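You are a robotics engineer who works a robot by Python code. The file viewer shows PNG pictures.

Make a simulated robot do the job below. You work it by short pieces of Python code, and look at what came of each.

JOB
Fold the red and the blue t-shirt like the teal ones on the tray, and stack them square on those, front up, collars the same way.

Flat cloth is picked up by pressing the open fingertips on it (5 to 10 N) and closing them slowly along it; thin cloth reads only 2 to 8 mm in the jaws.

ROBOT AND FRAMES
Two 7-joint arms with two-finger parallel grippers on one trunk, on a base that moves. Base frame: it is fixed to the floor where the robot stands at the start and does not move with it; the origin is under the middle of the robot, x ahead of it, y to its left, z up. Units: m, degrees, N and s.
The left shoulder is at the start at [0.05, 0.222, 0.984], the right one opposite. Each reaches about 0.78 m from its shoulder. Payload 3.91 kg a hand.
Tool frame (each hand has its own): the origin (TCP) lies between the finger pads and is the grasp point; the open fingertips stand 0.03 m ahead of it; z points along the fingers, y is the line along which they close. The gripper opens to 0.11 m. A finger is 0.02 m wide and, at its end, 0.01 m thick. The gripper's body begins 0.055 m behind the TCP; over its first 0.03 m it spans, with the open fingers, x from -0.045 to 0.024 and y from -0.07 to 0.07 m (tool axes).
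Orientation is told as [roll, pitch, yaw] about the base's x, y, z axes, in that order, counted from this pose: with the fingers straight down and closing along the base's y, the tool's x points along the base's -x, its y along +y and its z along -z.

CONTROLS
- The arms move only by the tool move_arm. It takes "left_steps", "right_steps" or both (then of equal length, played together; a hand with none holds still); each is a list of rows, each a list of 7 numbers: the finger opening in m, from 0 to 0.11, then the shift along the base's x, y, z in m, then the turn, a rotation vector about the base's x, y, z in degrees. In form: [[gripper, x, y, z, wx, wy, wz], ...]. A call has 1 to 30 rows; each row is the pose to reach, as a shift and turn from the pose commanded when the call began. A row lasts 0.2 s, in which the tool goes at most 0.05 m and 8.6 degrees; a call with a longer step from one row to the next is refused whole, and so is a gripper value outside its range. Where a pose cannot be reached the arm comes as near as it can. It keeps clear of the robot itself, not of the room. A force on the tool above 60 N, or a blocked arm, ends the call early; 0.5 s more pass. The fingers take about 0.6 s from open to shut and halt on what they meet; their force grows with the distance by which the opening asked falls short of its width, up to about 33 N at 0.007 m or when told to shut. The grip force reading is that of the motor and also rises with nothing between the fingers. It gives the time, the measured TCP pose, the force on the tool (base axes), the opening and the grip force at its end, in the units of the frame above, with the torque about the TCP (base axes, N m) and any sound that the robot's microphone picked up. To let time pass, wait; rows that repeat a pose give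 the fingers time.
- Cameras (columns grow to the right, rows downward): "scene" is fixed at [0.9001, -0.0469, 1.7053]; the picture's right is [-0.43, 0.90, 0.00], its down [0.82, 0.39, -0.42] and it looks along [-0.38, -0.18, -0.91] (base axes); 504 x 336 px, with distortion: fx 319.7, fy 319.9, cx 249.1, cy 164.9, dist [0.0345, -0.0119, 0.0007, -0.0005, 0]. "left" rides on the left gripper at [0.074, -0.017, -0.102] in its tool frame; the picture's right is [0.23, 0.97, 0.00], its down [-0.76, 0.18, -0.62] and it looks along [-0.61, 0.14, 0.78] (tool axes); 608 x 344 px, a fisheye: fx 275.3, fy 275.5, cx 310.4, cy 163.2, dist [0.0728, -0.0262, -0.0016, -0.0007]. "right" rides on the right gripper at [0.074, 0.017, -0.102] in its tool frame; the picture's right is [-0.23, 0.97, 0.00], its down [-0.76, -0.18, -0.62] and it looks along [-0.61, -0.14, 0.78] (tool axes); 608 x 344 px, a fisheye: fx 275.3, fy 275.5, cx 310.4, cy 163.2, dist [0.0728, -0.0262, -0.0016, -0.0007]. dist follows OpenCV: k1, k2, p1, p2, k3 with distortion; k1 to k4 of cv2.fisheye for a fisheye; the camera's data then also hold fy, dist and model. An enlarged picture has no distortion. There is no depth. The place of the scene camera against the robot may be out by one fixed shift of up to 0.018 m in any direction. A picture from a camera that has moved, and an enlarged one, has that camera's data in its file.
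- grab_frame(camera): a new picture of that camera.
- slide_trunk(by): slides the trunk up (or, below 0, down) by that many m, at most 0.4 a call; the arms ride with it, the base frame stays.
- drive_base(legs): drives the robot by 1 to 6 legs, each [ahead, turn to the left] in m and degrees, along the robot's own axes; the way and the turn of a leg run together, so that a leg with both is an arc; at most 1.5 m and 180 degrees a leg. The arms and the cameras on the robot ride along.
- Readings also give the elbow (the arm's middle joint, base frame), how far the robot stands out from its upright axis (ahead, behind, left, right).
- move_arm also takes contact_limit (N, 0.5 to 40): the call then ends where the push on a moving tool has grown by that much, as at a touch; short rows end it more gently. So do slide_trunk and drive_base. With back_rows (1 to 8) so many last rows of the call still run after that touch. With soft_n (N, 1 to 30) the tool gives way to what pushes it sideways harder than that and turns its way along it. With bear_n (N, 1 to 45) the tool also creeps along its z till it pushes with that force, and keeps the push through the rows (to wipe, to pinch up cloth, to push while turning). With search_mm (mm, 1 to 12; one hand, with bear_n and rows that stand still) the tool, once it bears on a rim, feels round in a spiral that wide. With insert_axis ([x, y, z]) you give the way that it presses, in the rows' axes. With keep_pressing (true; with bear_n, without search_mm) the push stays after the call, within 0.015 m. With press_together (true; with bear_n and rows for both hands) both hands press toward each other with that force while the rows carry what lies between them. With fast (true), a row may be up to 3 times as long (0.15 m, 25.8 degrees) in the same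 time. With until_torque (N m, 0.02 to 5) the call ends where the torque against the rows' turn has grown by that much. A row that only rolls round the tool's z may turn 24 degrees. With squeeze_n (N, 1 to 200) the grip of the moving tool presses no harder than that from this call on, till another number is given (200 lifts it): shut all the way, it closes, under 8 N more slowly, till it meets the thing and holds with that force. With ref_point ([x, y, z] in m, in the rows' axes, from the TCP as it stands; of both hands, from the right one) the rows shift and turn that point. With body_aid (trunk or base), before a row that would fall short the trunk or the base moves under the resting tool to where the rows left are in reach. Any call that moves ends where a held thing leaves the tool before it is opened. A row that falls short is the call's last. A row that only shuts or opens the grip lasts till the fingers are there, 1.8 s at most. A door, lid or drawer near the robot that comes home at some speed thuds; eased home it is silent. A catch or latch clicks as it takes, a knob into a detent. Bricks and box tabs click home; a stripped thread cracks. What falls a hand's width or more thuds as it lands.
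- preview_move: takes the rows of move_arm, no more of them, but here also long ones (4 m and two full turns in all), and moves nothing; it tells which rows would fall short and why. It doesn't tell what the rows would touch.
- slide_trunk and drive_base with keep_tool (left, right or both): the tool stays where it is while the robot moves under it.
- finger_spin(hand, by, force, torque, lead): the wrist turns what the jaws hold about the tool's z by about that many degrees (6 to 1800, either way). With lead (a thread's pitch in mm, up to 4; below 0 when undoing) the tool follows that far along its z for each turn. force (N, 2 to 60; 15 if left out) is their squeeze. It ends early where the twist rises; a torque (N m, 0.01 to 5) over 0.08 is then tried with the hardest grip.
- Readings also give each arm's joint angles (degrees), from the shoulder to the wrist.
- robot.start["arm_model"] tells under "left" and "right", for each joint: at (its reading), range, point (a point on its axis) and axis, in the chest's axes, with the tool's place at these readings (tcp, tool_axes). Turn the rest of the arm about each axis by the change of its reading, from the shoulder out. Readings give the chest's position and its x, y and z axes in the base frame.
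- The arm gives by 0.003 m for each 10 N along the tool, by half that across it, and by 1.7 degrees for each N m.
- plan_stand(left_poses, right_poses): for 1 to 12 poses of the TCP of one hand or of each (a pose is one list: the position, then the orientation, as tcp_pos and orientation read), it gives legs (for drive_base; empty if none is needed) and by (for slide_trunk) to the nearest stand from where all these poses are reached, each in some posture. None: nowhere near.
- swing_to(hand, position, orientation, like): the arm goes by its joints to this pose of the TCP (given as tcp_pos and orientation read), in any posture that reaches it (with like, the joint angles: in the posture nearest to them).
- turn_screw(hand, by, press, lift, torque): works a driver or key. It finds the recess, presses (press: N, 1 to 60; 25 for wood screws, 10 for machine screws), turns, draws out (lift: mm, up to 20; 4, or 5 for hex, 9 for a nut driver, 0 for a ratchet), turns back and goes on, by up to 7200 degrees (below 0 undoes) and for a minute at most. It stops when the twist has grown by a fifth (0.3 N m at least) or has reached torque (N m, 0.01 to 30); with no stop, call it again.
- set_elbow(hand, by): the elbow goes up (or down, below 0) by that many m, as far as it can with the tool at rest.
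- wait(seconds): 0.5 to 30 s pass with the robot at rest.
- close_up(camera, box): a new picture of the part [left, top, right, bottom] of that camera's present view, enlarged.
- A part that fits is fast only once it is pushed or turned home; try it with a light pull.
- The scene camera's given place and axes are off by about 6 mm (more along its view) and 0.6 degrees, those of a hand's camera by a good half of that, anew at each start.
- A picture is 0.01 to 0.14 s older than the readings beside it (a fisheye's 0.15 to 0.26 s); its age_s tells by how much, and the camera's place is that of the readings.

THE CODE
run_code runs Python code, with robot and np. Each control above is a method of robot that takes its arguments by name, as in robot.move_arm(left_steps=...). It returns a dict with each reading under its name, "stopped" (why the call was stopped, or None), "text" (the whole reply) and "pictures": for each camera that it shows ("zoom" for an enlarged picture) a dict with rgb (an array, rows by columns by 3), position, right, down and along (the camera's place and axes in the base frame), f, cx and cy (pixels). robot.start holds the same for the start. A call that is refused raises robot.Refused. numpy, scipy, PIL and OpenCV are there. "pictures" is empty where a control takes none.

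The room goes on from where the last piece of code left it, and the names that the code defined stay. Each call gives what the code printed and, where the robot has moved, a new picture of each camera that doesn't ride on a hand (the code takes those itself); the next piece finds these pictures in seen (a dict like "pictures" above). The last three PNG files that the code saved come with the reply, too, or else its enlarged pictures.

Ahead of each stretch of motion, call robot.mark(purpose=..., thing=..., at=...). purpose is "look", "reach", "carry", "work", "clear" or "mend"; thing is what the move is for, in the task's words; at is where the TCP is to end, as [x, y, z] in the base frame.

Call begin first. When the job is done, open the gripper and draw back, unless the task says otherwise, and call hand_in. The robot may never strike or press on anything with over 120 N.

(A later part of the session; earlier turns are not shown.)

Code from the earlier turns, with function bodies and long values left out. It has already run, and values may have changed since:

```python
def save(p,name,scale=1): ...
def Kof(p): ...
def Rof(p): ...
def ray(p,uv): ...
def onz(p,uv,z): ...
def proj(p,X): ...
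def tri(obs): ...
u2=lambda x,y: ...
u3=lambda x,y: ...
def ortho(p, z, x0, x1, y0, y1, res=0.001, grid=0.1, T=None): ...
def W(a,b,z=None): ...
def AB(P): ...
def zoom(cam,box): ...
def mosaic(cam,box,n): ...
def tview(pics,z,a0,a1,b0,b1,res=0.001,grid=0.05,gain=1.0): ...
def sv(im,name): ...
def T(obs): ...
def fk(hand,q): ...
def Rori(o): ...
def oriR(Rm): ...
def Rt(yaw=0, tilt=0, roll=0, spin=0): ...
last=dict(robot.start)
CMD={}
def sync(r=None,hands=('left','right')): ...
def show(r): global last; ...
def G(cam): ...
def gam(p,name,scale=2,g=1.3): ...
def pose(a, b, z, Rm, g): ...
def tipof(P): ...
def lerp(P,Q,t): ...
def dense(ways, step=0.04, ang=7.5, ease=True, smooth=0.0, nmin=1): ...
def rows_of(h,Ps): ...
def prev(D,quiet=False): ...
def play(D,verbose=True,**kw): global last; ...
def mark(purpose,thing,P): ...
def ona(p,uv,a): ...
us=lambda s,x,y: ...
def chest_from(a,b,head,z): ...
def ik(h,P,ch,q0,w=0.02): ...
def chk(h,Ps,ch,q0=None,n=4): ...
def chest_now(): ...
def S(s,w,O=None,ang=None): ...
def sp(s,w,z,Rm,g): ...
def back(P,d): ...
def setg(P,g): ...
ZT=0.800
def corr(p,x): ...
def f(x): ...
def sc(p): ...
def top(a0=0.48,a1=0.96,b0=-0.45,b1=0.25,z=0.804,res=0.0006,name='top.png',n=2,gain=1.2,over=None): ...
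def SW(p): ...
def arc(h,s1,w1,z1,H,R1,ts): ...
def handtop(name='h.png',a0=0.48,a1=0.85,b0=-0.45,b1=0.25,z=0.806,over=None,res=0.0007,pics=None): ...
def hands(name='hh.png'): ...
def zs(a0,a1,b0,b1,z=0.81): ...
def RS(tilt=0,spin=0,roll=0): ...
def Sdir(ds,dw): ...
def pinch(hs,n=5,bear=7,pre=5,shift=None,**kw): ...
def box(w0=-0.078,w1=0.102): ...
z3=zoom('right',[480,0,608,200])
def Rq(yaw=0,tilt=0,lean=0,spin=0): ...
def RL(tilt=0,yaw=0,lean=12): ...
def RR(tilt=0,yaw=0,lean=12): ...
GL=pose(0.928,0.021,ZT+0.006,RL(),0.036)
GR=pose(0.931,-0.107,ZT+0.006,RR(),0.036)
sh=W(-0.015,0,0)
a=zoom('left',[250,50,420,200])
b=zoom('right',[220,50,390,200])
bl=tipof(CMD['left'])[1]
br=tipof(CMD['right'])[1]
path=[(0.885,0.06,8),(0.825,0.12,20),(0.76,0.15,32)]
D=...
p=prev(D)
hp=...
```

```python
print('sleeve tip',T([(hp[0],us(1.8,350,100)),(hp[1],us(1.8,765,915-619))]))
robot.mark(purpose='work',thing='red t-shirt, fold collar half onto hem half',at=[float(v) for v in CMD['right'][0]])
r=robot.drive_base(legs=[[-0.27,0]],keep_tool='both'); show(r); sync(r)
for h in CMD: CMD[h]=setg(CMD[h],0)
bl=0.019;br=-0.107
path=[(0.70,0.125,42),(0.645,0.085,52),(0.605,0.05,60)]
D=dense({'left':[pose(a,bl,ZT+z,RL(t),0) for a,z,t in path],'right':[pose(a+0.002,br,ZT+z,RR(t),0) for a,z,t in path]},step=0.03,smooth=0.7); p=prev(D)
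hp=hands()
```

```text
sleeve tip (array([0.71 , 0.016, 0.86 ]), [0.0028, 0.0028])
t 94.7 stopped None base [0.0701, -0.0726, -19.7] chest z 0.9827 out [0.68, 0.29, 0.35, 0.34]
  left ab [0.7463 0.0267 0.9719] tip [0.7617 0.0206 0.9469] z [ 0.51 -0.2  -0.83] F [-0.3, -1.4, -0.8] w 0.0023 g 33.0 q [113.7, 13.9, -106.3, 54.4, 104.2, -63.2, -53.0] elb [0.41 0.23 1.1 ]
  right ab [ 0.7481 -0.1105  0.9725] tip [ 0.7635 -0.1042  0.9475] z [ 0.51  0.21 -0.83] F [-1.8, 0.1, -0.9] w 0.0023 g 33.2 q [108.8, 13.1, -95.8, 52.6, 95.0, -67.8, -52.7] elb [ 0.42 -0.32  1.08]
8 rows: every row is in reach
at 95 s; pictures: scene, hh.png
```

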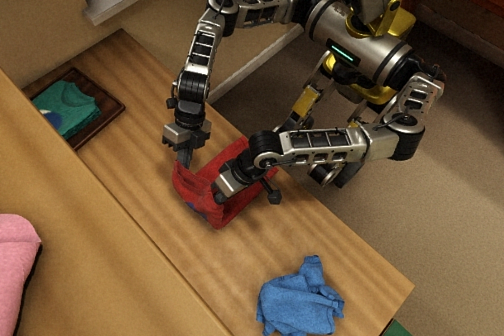

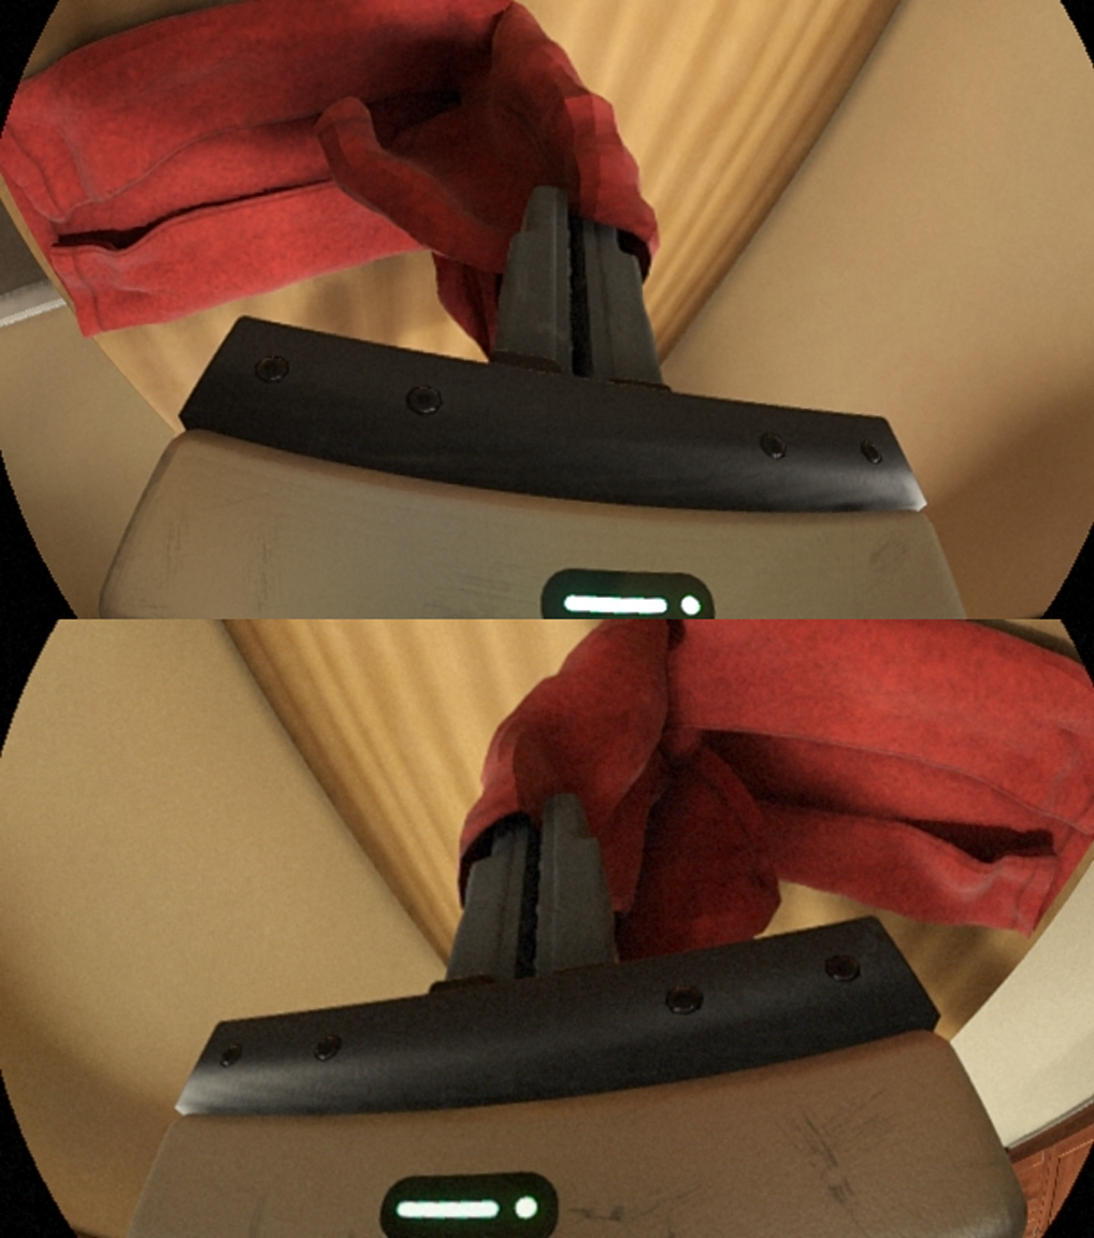

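```python
r=play(D)
hp=hands(); _=top(a0=0.42,a1=0.85,b0=-0.3,b1=0.2,z=0.815,res=0.0005); gam(zs(0.5,0.8,-0.2,0.1,0.83),'z.png',2.2,1.3)
```

```text
t 98.4 stopped None base [0.0702, -0.0726, -19.7] chest z 0.983 out [0.52, 0.29, 0.44, 0.45]
  left ab [0.5798 0.0254 0.8647] tip [0.6051 0.019  0.85  ] z [ 0.84 -0.21 -0.49] F [-0.1, -1.4, 0.1] w 0.0023 g 33.2 q [114.0, 33.4, -121.0, 126.6, 28.5, -63.1, 22.2] elb [0.38 0.33 1.08]
  right ab [ 0.5816 -0.1127  0.8646] tip [ 0.607  -0.1064  0.85  ] z [ 0.85  0.21 -0.49] F [-1.2, -1.0, 0.3] w 0.0023 g 32.7 q [103.8, 35.9, -110.1, 125.7, 27.9, -68.3, 13.7] elb [ 0.39 -0.43  1.04]
["left joints allow a turn about the tool's z of: [220.0, -250.0]", "right joints allow a turn about the tool's z of: [250.0, -220.0]"]
at 99 s; pictures: scene, hh.png, top.png, z.png
```

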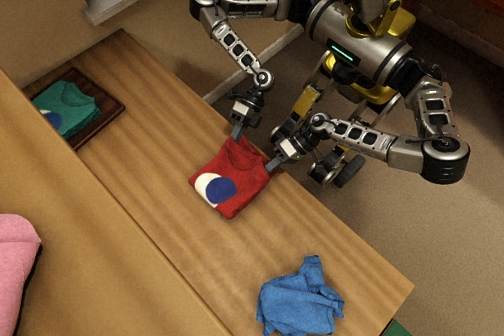

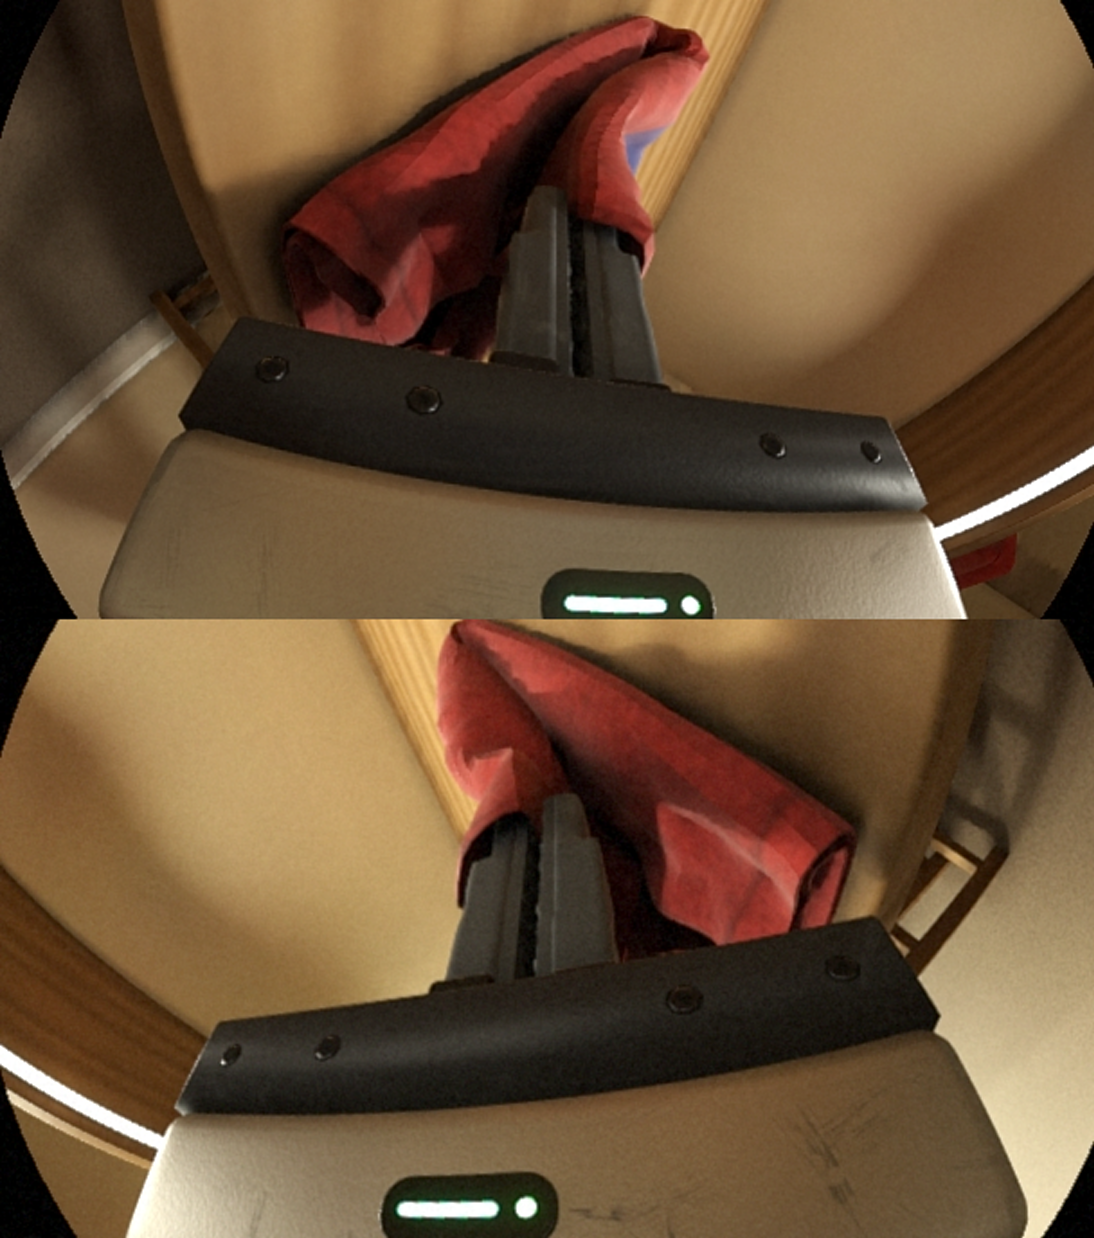

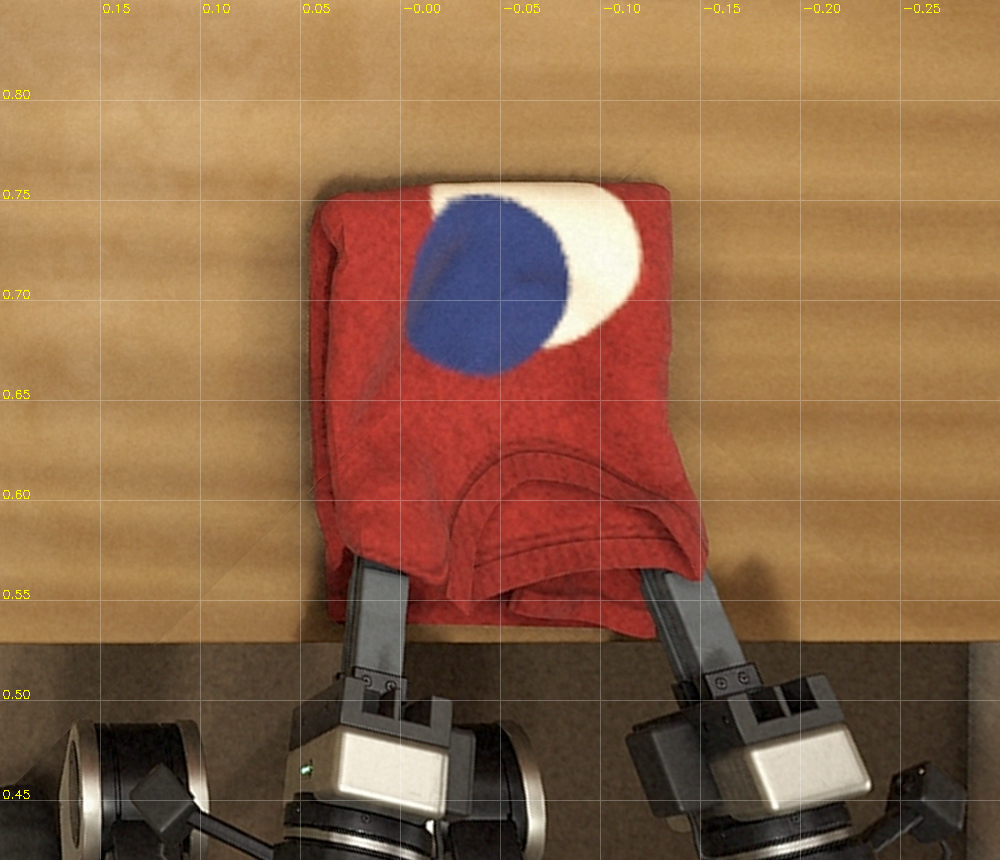

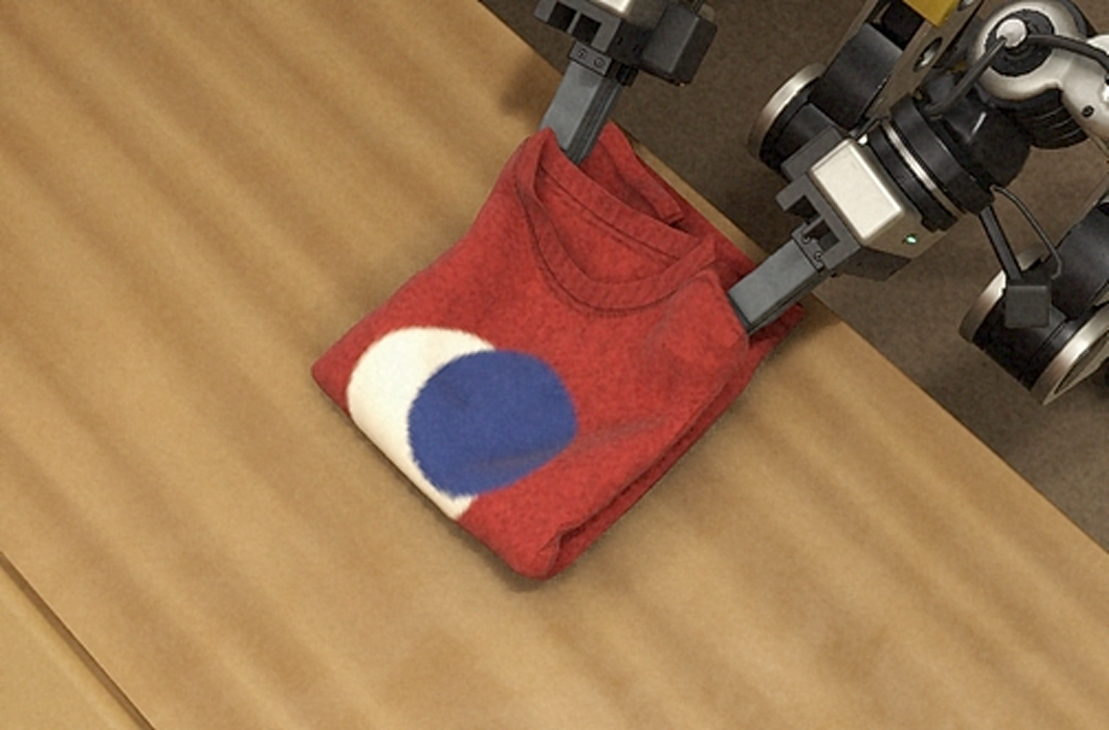

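```python
E={'left':pose(0.570,0.019,ZT+0.034,RL(64),0),'right':pose(0.570,-0.107,ZT+0.034,RR(64),0)}
D=dense({h:[E[h]] for h in E},step=0.02)
for h in E: D[h]+=[setg(E[h],0.016)]
prev(D); r=play(D)
F={'left':[pose(0.53,0.026,ZT+0.034,RL(64),0.016),pose(0.485,0.035,ZT+0.04,RL(62),0.016)],'right':[pose(0.53,-0.114,ZT+0.034,RR(64),0.016),pose(0.485,-0.123,ZT+0.04,RR(62),0.016)]}
D=dense(F,step=0.025); p=prev(D)
mark('clear','red t-shirt, collar end',F['right'][-1])
r=play(D)
hp=hands(); _=top(a0=0.42,a1=0.85,b0=-0.3,b1=0.2,z=0.82,res=0.0005); gam(zs(0.5,0.8,-0.2,0.1,0.83),'z.png',2.2,1.3)
```

```text
5 rows: every row is in reach
t 104.5 stopped None base [0.0702, -0.0726, -19.7] chest z 0.9826 out [0.49, 0.29, 0.44, 0.45]
  left ab [0.5435 0.0252 0.8474] tip [0.5699 0.0191 0.8345] z [ 0.88 -0.2  -0.43] F [-1.0, -0.4, -0.7] w 0.0164 g 0.0 q [110.6, 31.9, -123.4, 134.2, 18.4, -74.0, 29.2] elb [0.39 0.32 1.06]
  right ab [ 0.5439 -0.1129  0.847 ] tip [ 0.5703 -0.1067  0.8341] z [ 0.88  0.21 -0.43] F [-0.4, 0.6, -0.9] w 0.0164 g 0.1 q [100.5, 35.2, -113.3, 133.6, 17.2, -77.3, 20.0] elb [ 0.39 -0.42  1.02]
["left joints allow a turn about the tool's z of: [230.0, -240.0]", "right joints allow a turn about the tool's z of: [240.0, -230.0]"]
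5 rows: left hand would fall short: row 3, 4, 5 (row 3: joint 4 at its end (1 is at the shoulder); short by 0.006 m and 0.0 degrees; the last pose is in reach with the trunk moved by 0.1 m; with body_aid the robot looks for a place from which the rows are in reach)
right hand would fall short: row 3, 4, 5 (row 3: joint 4 at its end (1 is at the shoulder); short by 0.003 m and 0.0 degrees; the last pose is in reach with the trunk moved by 0.1 m; with body_aid the robot looks for a place from which the rows are in reach)
t 105.6 stopped None base [0.0702, -0.0726, -19.7] chest z 0.9826 out [0.44, 0.29, 0.44, 0.45]
  left ab [0.4965 0.0334 0.8487] tip [0.5227 0.0272 0.8357] z [ 0.88 -0.21 -0.43] F [-0.6, -0.8, 0.2] w 0.0164 g 0.0 q [110.0, 33.1, -123.0, 143.8, 17.5, -82.4, 31.5] elb [0.39 0.32 1.06]
  right ab [ 0.4933 -0.1224  0.8484] tip [ 0.5195 -0.1161  0.8354] z [ 0.88  0.21 -0.43] F [-0.6, -0.4, -1.0] w 0.0164 g 0.1 q [100.2, 36.2, -114.1, 144.0, 15.8, -86.2, 23.3] elb [ 0.39 -0.43  1.02]
['left hand out of reach, approached as far as the arm can: row 3 (row 3: joint 4 at its end (1 is at the shoulder); short by 0.006 m and 0.0 degrees)', 'right hand out of reach, approached as far as the arm can: row 3 (row 3: joint 4 at its end (1 is at the shoulder); short by 0.003 m and 0.0 degrees)', "left joints allow a turn about the tool's z of: [240.0, -240.0]", "right joints allow a turn about the tool's z of: [240.0, -240.0]"]
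at 106 s; pictures: scene, hh.png, top.png, z.png
```

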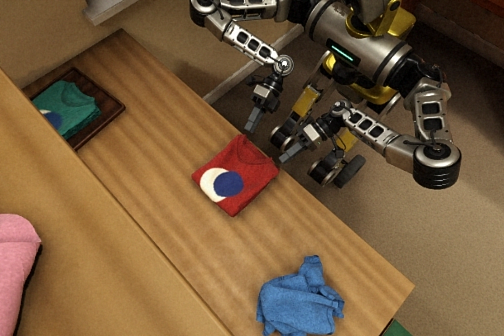

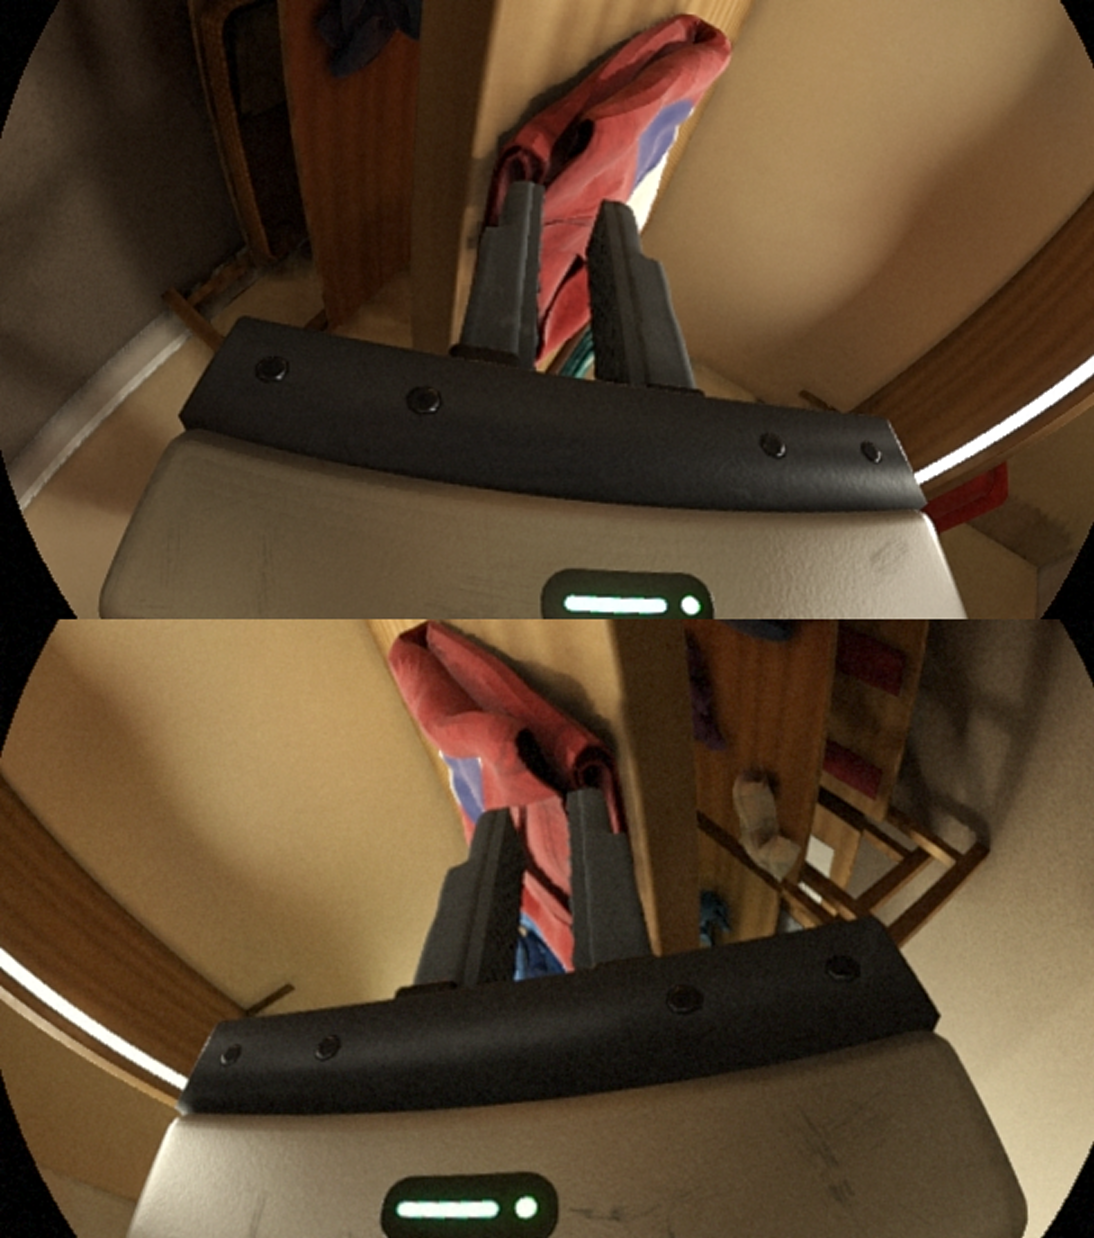

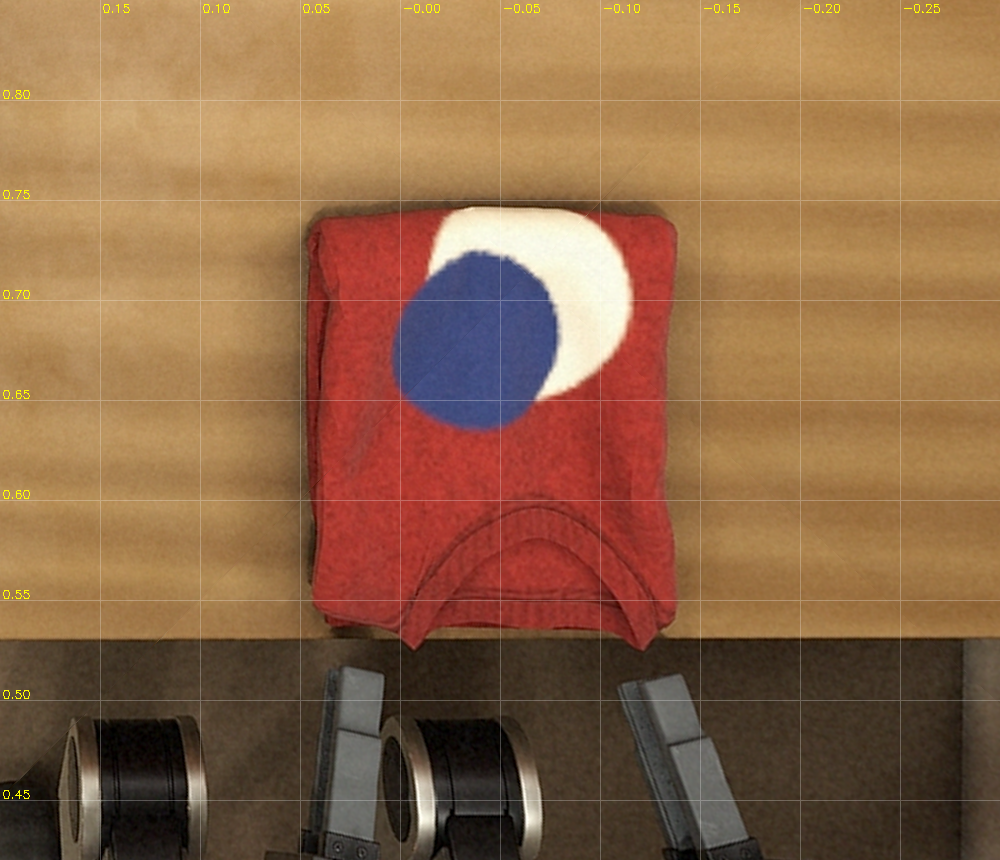

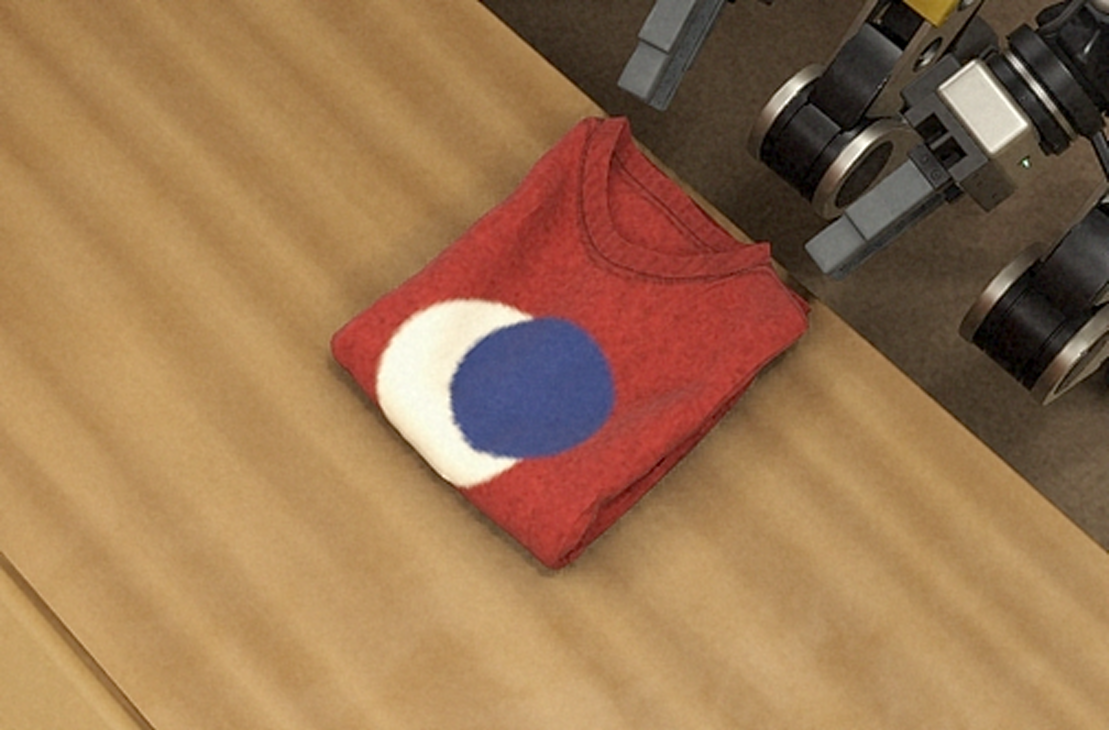

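```python
sync(last)
kk=sc(zoom('scene',[270,0,420,190])); gam(kk,'k.png',2.5,1.7)
gam(z3,'z3.png',1.5,1.7)
_=top(a0=0.70,a1=0.96,b0=-0.80,b1=-0.42,z=0.84,res=0.0004,n=1,gain=1.5)
```

```text
at 106 s; pictures: k.png, z3.png, top.png
```

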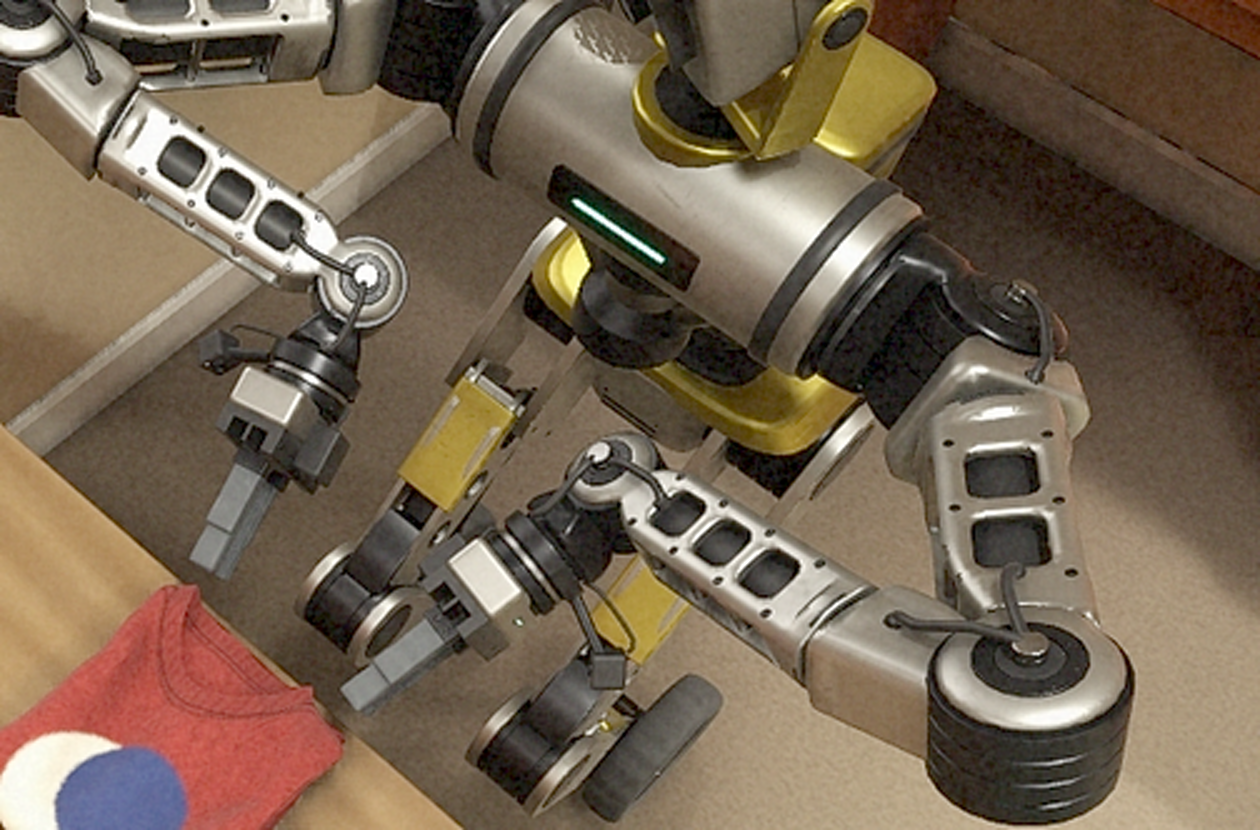

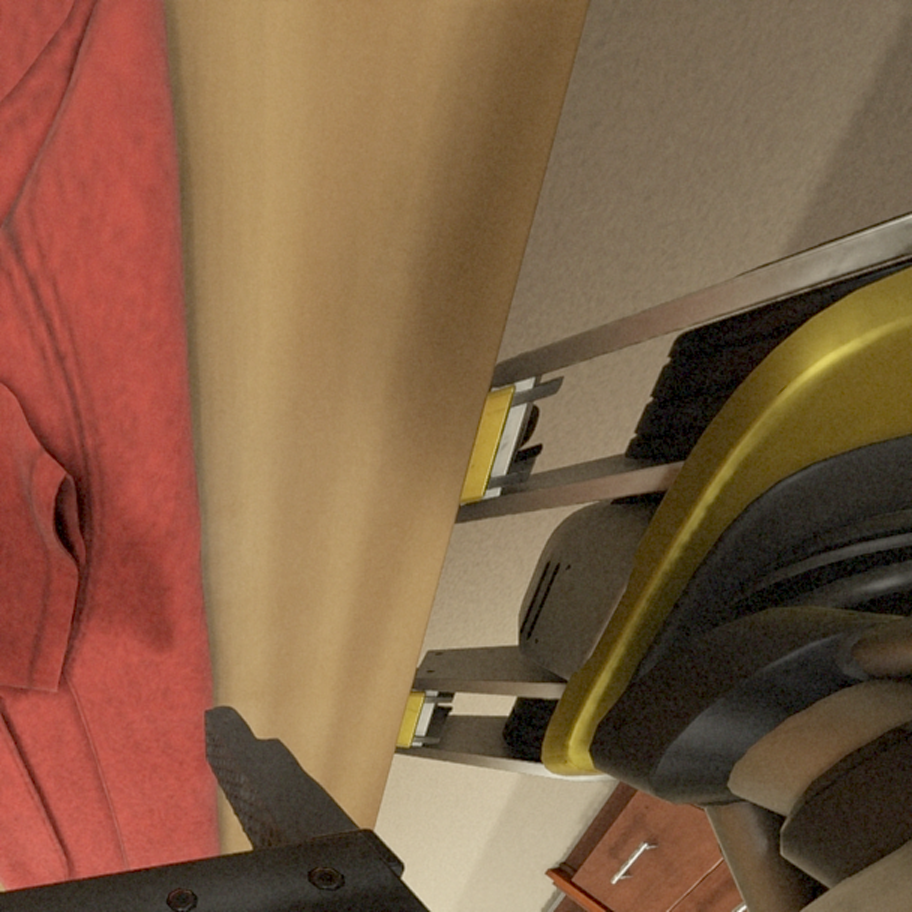

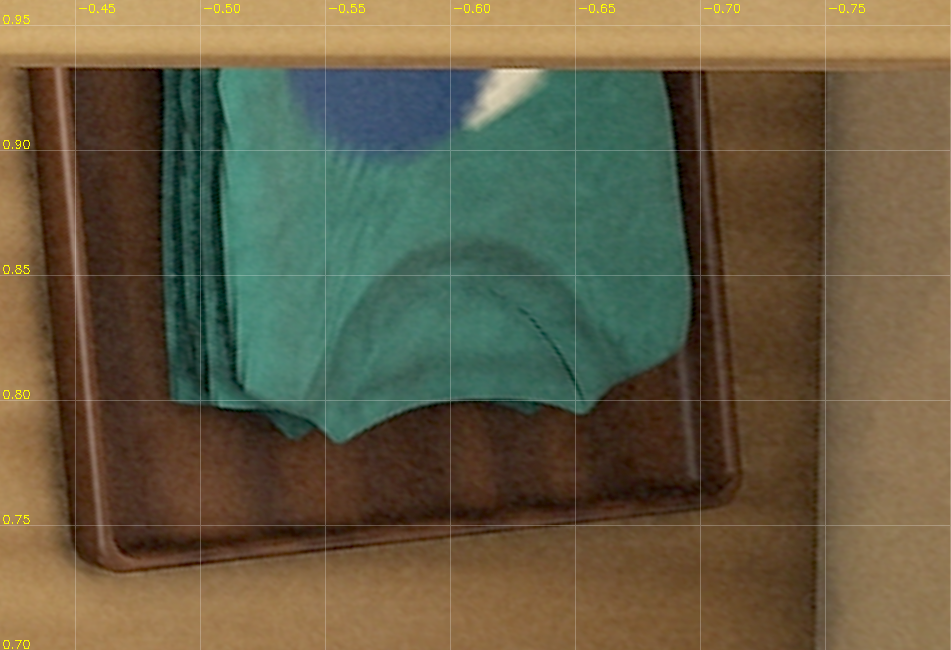

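```python
z3s=dict(z3); z3s['position']=np.array(z3['position'])+np.array([0.0702-0.3248,-0.0726+0.1642,0])
for n,u,v in (('left hip corner',(775,452),(556,765)),('right thigh cover outer',(466,376),(514,387)),('right thigh cover inner',(514,414),(480,502)),('pelvis nose',(625,415),(535,605))):
    X,e=T([(kk,us(2.5,*u)),(z3s,us(1.5,*v))]); print(n,(X-np.array([0.0904,-0.045,0])).round(3),e)
def arm_eval(h,P,a,b,head,zc):
    c=np.array([a,b,zc]); t=np.radians(head); f=np.array([np.cos(t),np.sin(t),0]); l=np.array([-np.sin(t),np.cos(t),0])
    sh=c+0.05*f+(0.222 if h=='left' else -0.222)*l; wr=AB(P[0]-0.19*P[1][:,2]); d=np.linalg.norm(wr-sh)
    off=np.sqrt(max(0,0.294**2-(d/2)**2)); u=(wr-sh)/d; mid=(wr+sh)/2
    return d,mid[1]-off*np.sqrt(1-u[1]**2)
def GLo(yaw,tilt): return Rq(yaw,tilt,0,-90)
def GRo(yaw,tilt): return Rq(yaw,tilt,0,90)
Ps={'left':[pose(0.96,-0.53,1.03,GLo(-45,75),0),pose(0.835,-0.54,0.862,GLo(-45,68),0),pose(0.79,-0.50,0.87,GLo(-45,68),0)],
    'right':[pose(0.972,-0.655,1.03,GRo(-23,75),0),pose(0.847,-0.665,0.862,GRo(-23,68),0),pose(0.79,-0.64,0.87,GRo(-23,68),0)]}
for zc in (0.984,1.08):
  for head in (-15,-25,-35):
    for a,b in ((0.32,-0.25),(0.32,-0.30),(0.28,-0.30),(0.28,-0.35)):
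        print(zc,head,a,b,'L',[round(arm_eval('left',P,a,b,head,zc)[0],2) for P in Ps['left']],'R',[tuple(np.round(arm_eval('right',P,a,b,head,zc),2).tolist()) for P in Ps['right']])
```

```text
left hip corner [-0.056  0.131  0.697] [0.0034, 0.0034]
right thigh cover outer [-0.017 -0.157  0.569] [0.0009, 0.0009]
right thigh cover inner [-0.003 -0.088  0.586] [0.0007, 0.0007]
pelvis nose [-0.047 -0.001  0.626] [0.0008, 0.0008]
0.984 -15 0.32 -0.25 L [np.float64(0.52), np.float64(0.44), np.float64(0.38)] R [(0.49, -0.69), (0.37, -0.75), (0.3, -0.76)]
0.984 -15 0.32 -0.3 L [np.float64(0.49), np.float64(0.4), np.float64(0.34)] R [(0.48, -0.72), (0.36, -0.79), (0.29, -0.8)]
0.984 -15 0.28 -0.3 L [np.float64(0.52), np.float64(0.43), np.float64(0.37)] R [(0.52, -0.69), (0.39, -0.77), (0.33, -0.78)]
0.984 -15 0.28 -0.35 L [np.float64(0.49), np.float64(0.39), np.float64(0.33)] R [(0.52, -0.72), (0.39, -0.8), (0.33, -0.81)]
0.984 -25 0.32 -0.25 L [np.float64(0.48), np.float64(0.4), np.float64(0.34)] R [(0.52, -0.65), (0.41, -0.73), (0.34, -0.75)]
0.984 -25 0.32 -0.3 L [np.float64(0.45), np.float64(0.36), np.float64(0.3)] R [(0.52, -0.69), (0.39, -0.77), (0.33, -0.78)]
0.984 -25 0.28 -0.3 L [np.float64(0.48), np.float64(0.39), np.float64(0.33)] R [(0.56, -0.64), (0.43, -0.75), (0.37, -0.77)]
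0.984 -25 0.28 -0.35 L [np.float64(0.46), np.float64(0.36), np.float64(0.29)] R [(0.55, -0.67), (0.43, -0.78), (0.37, -0.79)]
0.984 -35 0.32 -0.25 L [np.float64(0.44), np.float64(0.36), np.float64(0.3)] R [(0.56, -0.6), (0.45, -0.71), (0.38, -0.73)]
0.984 -35 0.32 -0.3 L [np.float64(0.41), np.float64(0.32), np.float64(0.26)] R [(0.56, -0.64), (0.43, -0.74), (0.37, -0.76)]
0.984 -35 0.28 -0.3 L [np.float64(0.44), np.float64(0.35), np.float64(0.29)] R [(0.59, -0.54), (0.47, -0.72), (0.41, -0.74)]
0.984 -35 0.28 -0.35 L [np.float64(0.42), np.float64(0.32), np.float64(0.26)] R [(0.59, -0.57), (0.47, -0.75), (0.41, -0.77)]
1.08 -15 0.32 -0.25 L [np.float64(0.51), np.float64(0.46), np.float64(0.4)] R [(0.48, -0.69), (0.39, -0.74), (0.33, -0.75)]
1.08 -15 0.32 -0.3 L [np.float64(0.48), np.float64(0.42), np.float64(0.36)] R [(0.47, -0.73), (0.38, -0.78), (0.32, -0.79)]
1.08 -15 0.28 -0.3 L [np.float64(0.51), np.float64(0.45), np.float64(0.39)] R [(0.51, -0.7), (0.42, -0.76), (0.36, -0.78)]
1.08 -15 0.28 -0.35 L [np.float64(0.48), np.float64(0.42), np.float64(0.36)] R [(0.51, -0.72), (0.41, -0.79), (0.36, -0.8)]
1.08 -25 0.32 -0.25 L [np.float64(0.47), np.float64(0.42), np.float64(0.36)] R [(0.51, -0.66), (0.43, -0.72), (0.37, -0.74)]
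1.08 -25 0.32 -0.3 L [np.float64(0.44), np.float64(0.38), np.float64(0.33)] R [(0.51, -0.7), (0.42, -0.76), (0.36, -0.77)]
1.08 -25 0.28 -0.3 L [np.float64(0.47), np.float64(0.41), np.float64(0.35)] R [(0.55, -0.65), (0.45, -0.74), (0.39, -0.76)]
1.08 -25 0.28 -0.35 L [np.float64(0.44), np.float64(0.38), np.float64(0.32)] R [(0.54, -0.68), (0.45, -0.77), (0.39, -0.79)]
1.08 -35 0.32 -0.25 L [np.float64(0.43), np.float64(0.39), np.float64(0.33)] R [(0.55, -0.61), (0.46, -0.7), (0.4, -0.72)]
1.08 -35 0.32 -0.3 L [np.float64(0.4), np.float64(0.35), np.float64(0.29)] R [(0.55, -0.65), (0.45, -0.73), (0.39, -0.75)]
1.08 -35 0.28 -0.3 L [np.float64(0.43), np.float64(0.37), np.float64(0.31)] R [(0.59, -0.57), (0.49, -0.71), (0.43, -0.73)]
1.08 -35 0.28 -0.35 L [np.float64(0.41), np.float64(0.34), np.float64(0.28)] R [(0.58, -0.6), (0.49, -0.74), (0.43, -0.76)]
at 106 s; pictures: none, as the robot has not moved
```

```python
def onb(p,uv,b):
    v=AB(ray(p,uv)[0]);o=AB(p['position']); return (o+v*(b-o[1])/v[1]).round(3)
print('right knee front',onb(kk,us(2.5,325,625),-0.045-0.122)-np.array([0.0904,-0.045,0]))
print('mid shelf corner',onb(hp[1],us(1.8,775,960-619),0.44),'low shelf',onb(hp[1],us(1.8,868,845-619),0.44))
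for zz in (0.3,0.4,0.5): print(zz,AB(onz(hp[1],us(1.8,835,640-619),zz)).round(3),AB(onz(hp[1],us(1.8,775,960-619),zz)).round(3))
print('wheel',AB(onz(kk,us(2.5,660,745),0.12))-np.array([0.0904,-0.045,0]))
gam(hp[1],'r.png',2,1.6)
```

```text
right knee front [ 0.2066 -0.122   0.388 ]
mid shelf corner [0.664 0.44  0.516] low shelf [0.728 0.44  0.206]
0.3 [0.798 0.052 0.3  ] [0.819 0.843 0.3  ]
0.4 [0.729 0.004 0.4  ] [0.747 0.657 0.4  ]
0.5 [ 0.661 -0.043  0.5  ] [0.675 0.471 0.5  ]
wheel [-0.0761729   0.19794705  0.12      ]
at 106 s; pictures: r.png
```

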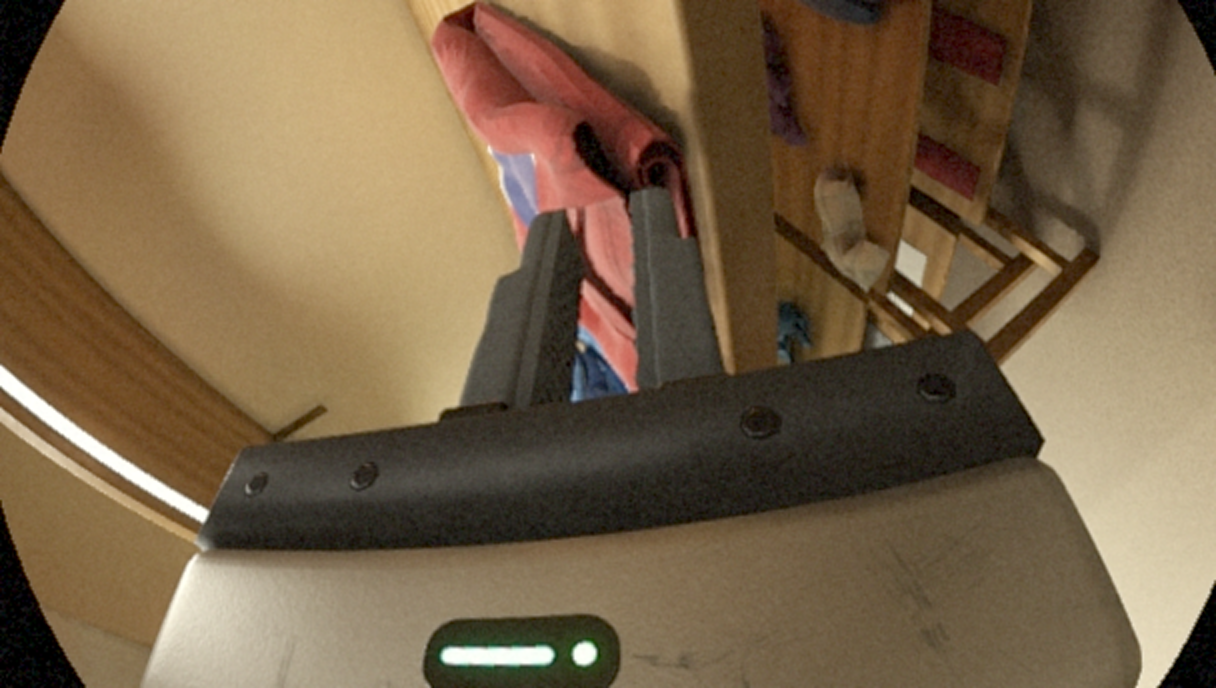

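```python
print('edge R',[AB(onz(hp[1],u2(*u),0.80)).round(3) for u in ((682,20),(700,150),(730,360))])
print('edge L',[AB(onz(hp[0],us(1.8,*u),0.80)).round(3) for u in ((497,20),(480,130),(453,320))])
ch=chest_now()
YL,YR=-52,-30
P1=pose(0.56,-0.075,ZT+0.07,GRo(-20,52),0.016); P2=pose(0.615,-0.052,ZT+0.065,GRo(YR,45),0.016); P3=pose(0.615,-0.052,ZT+0.048,GRo(YR,45),0.016)
L1=pose(0.50,0.07,ZT+0.035,GLo(-30,66),0.03); L2=pose(0.47,0.075,ZT+0.012,GLo(YL,68),0.065)
D=dense({'right':[P1,P2,P3],'left':[L1,L2,L2]},smooth=0.6); p=prev(D)
prev({'right':[P3,pose(0.565,-0.052,ZT+0.02,GRo(YR,45),0.016),pose(0.50,-0.07,ZT+0.06,GRo(YR,60),0.05),pose(0.465,-0.083,ZT+0.006,GRo(YR,68),0.065),pose(0.512,-0.11,ZT+0.006,GRo(YR,68),0.065)],'left':[L2,L2,L2,L2,pose(0.512,0.008,ZT+0.006,GLo(YL,68),0.065)]})
```

```text
edge R [array([ 0.527, -0.167,  0.8  ]), array([ 0.529, -0.126,  0.8  ]), array([ 0.529, -0.019,  0.8  ])]
edge L [array([0.528, 0.075, 0.8  ]), array([0.529, 0.038, 0.8  ]), array([ 0.526, -0.063,  0.8  ])]
9 rows: left hand would fall short: row 1, 2, 3, 4, 5, 6, 7, 8, 9 (row 1: joint 4 at its end (1 is at the shoulder); short by 0.006 m and 2.0 degrees; another posture of the arm reaches the last pose; with body_aid the robot looks for a place from which the rows are in reach)
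5 rows: left hand would fall short: row 1, 2, 3, 4, 5 (row 1: joint 4 at its end (1 is at the shoulder); short by 0.081 m and 42.0 degrees; another posture of the arm reaches the last pose; with body_aid the robot looks for a place from which the rows are in reach)
right hand would fall short: row 2, 3, 4, 5 (row 2: the arm would meet the other arm; short by 0.017 m and 0.0 degrees; another posture of the arm reaches the last pose; with body_aid the robot looks for a place from which the rows are in reach)
at 106 s; pictures: scene
```

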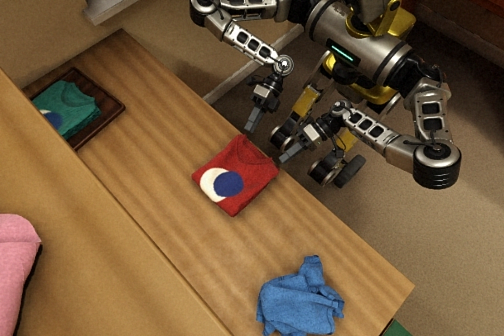

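```python
robot.mark(purpose='reach',thing='red t-shirt, folded',at=[float(v) for v in W(0.405,-0.122,0.848)])
r=robot.drive_base(legs=[[-0.09,0]]); show(r); sync(r)
def go(ways,purpose=None,thing=None,verbose=True,kw={},**dk):
    D=dense(ways,**dk); p=prev(D,True)
    if 'every row' not in p['text']:
        print('NOT RUN:',p['text']); raise SystemExit
    if purpose: mark(purpose,thing,(D.get('right') or D['left'])[-1])
    return play(D,verbose=verbose,**kw)
P1=pose(0.53,-0.085,ZT+0.07,GRo(-15,54),0.016); P2=pose(0.61,-0.052,ZT+0.066,GRo(YR,45),0.016); P3=pose(0.617,-0.052,ZT+0.046,GRo(YR,45),0.016)
L1=pose(0.45,0.07,ZT+0.03,GLo(-30,66),0.03); L2=pose(0.465,0.085,ZT+0.008,GLo(YL,68),0.065)
D=dense({'right':[P1,P2,P3],'left':[L1,L2,L2]},smooth=0.6); p=prev(D)
prev({'right':[P3,pose(0.567,-0.052,ZT+0.02,GRo(YR,45),0.016),pose(0.50,-0.08,ZT+0.06,GRo(YR,60),0.05),pose(0.46,-0.09,ZT+0.006,GRo(YR,68),0.065),pose(0.514,-0.11,ZT+0.006,GRo(YR,68),0.065)],'left':[L2,L2,L2,L2,pose(0.514,0.008,ZT+0.006,GLo(YL,68),0.065)]})
```

```text
t 107.4 stopped None base [-0.0127, -0.0459, -19.8] chest z 0.9826 out [0.44, 0.29, 0.44, 0.45]
  left ab [0.4087 0.0328 0.8479] tip [0.435  0.0265 0.8349] z [ 0.88 -0.21 -0.43] F [-1.5, 0.1, -1.2] w 0.0164 g 0.0 q [109.8, 33.1, -123.1, 143.8, 17.3, -82.4, 31.5] elb [0.3  0.32 1.06]
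  right ab [ 0.4053 -0.1227  0.8486] tip [ 0.4316 -0.1164  0.8356] z [ 0.88  0.21 -0.43] F [-1.5, 0.3, -1.4] w 0.0164 g 0.0 q [100.2, 36.1, -114.0, 143.9, 15.9, -86.1, 23.3] elb [ 0.3  -0.43  1.02]
9 rows: left hand would fall short: row 2, 3 (row 2: joint 4 at its end (1 is at the shoulder); short by 0.013 m and 5.0 degrees; another posture of the arm reaches the last pose; with body_aid the robot looks for a place from which the rows are in reach)
5 rows: every row is in reach
at 107 s; pictures: scene
```

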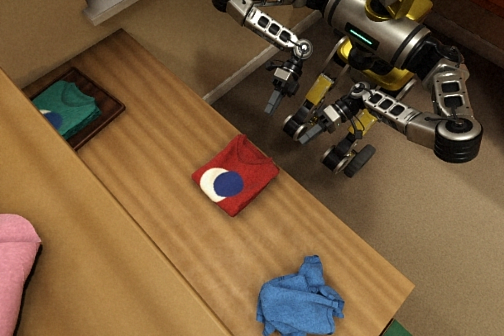

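```python
L1=pose(0.478,0.075,ZT+0.02,GLo(-28,64),0.03); L2=pose(0.475,0.095,ZT+0.008,GLo(YL,68),0.065)
r=go({'right':[P1,P2,P3],'left':[L1,L2,L2]},'reach','red t-shirt, folded',smooth=0.6)
D=dense({'right':[pose(0.617,-0.052,ZT+0.016,GRo(YR,45),0.016)]},step=0.006,ease=False)
r=play(D,contact_limit=5); 
gam(zs(0.45,0.8,-0.2,0.1,0.83),'z.png',2.2,1.3)
```

```text
t 109.7 stopped None base [-0.013, -0.0458, -19.8] chest z 0.9817 out [0.63, 0.29, 0.57, 0.29]
  left ab [0.4575 0.1172 0.8187] tip [0.4746 0.0953 0.8074] z [ 0.57 -0.73 -0.38] F [-0.1, -0.2, 1.0] w 0.0636 g 0.0 q [106.1, 70.6, -128.1, 122.1, -0.9, 0.5, -7.3] elb [0.17 0.45 1.  ]
  right ab [ 0.5981 -0.0415  0.8673] tip [ 0.6164 -0.0521  0.846 ] z [ 0.61 -0.35 -0.71] F [-1.2, 1.0, 0.8] w 0.0164 g 0.0 q [97.1, -4.0, -97.1, 62.9, 55.1, -91.9, 6.7] elb [ 0.35 -0.23  1.02]
["left joints allow a turn about the tool's z of: [250.0, -340.0]", "right joints allow a turn about the tool's z of: [200.0, -180.0]"]
t 111.6 stopped stopped in row 6 (right hand): the force on the tool changed by as much as was asked; the commanded pose now lies on the row's line, as far along as the tool got base [-0.013, -0.0458, -19.8] chest z 0.9818 out [0.63, 0.29, 0.57, 0.29]
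  left ab [0.4573 0.1171 0.8188] tip [0.4745 0.0952 0.8075] z [ 0.57 -0.73 -0.38] F [0.0, 0.1, 0.9] w 0.0636 g 0.1 q [106.1, 70.6, -128.1, 122.1, -0.9, 0.4, -7.3] elb [0.17 0.45 1.  ]
  right ab [ 0.5982 -0.041   0.8441] tip [ 0.6166 -0.0516  0.8229] z [ 0.61 -0.35 -0.71] F [-0.1, 1.5, 2.6] w 0.0164 g 0.1 q [95.5, -4.2, -99.6, 63.0, 54.7, -89.8, 8.8] elb [ 0.35 -0.23  1.01]
["right joints allow a turn about the tool's z of: [200.0, -180.0]", "stopped in row 6 (right hand): the force on the tool changed by as much as was asked; the commanded pose now lies on the row's line, as far along as the tool got"]
at 112 s; pictures: scene, z.png
```

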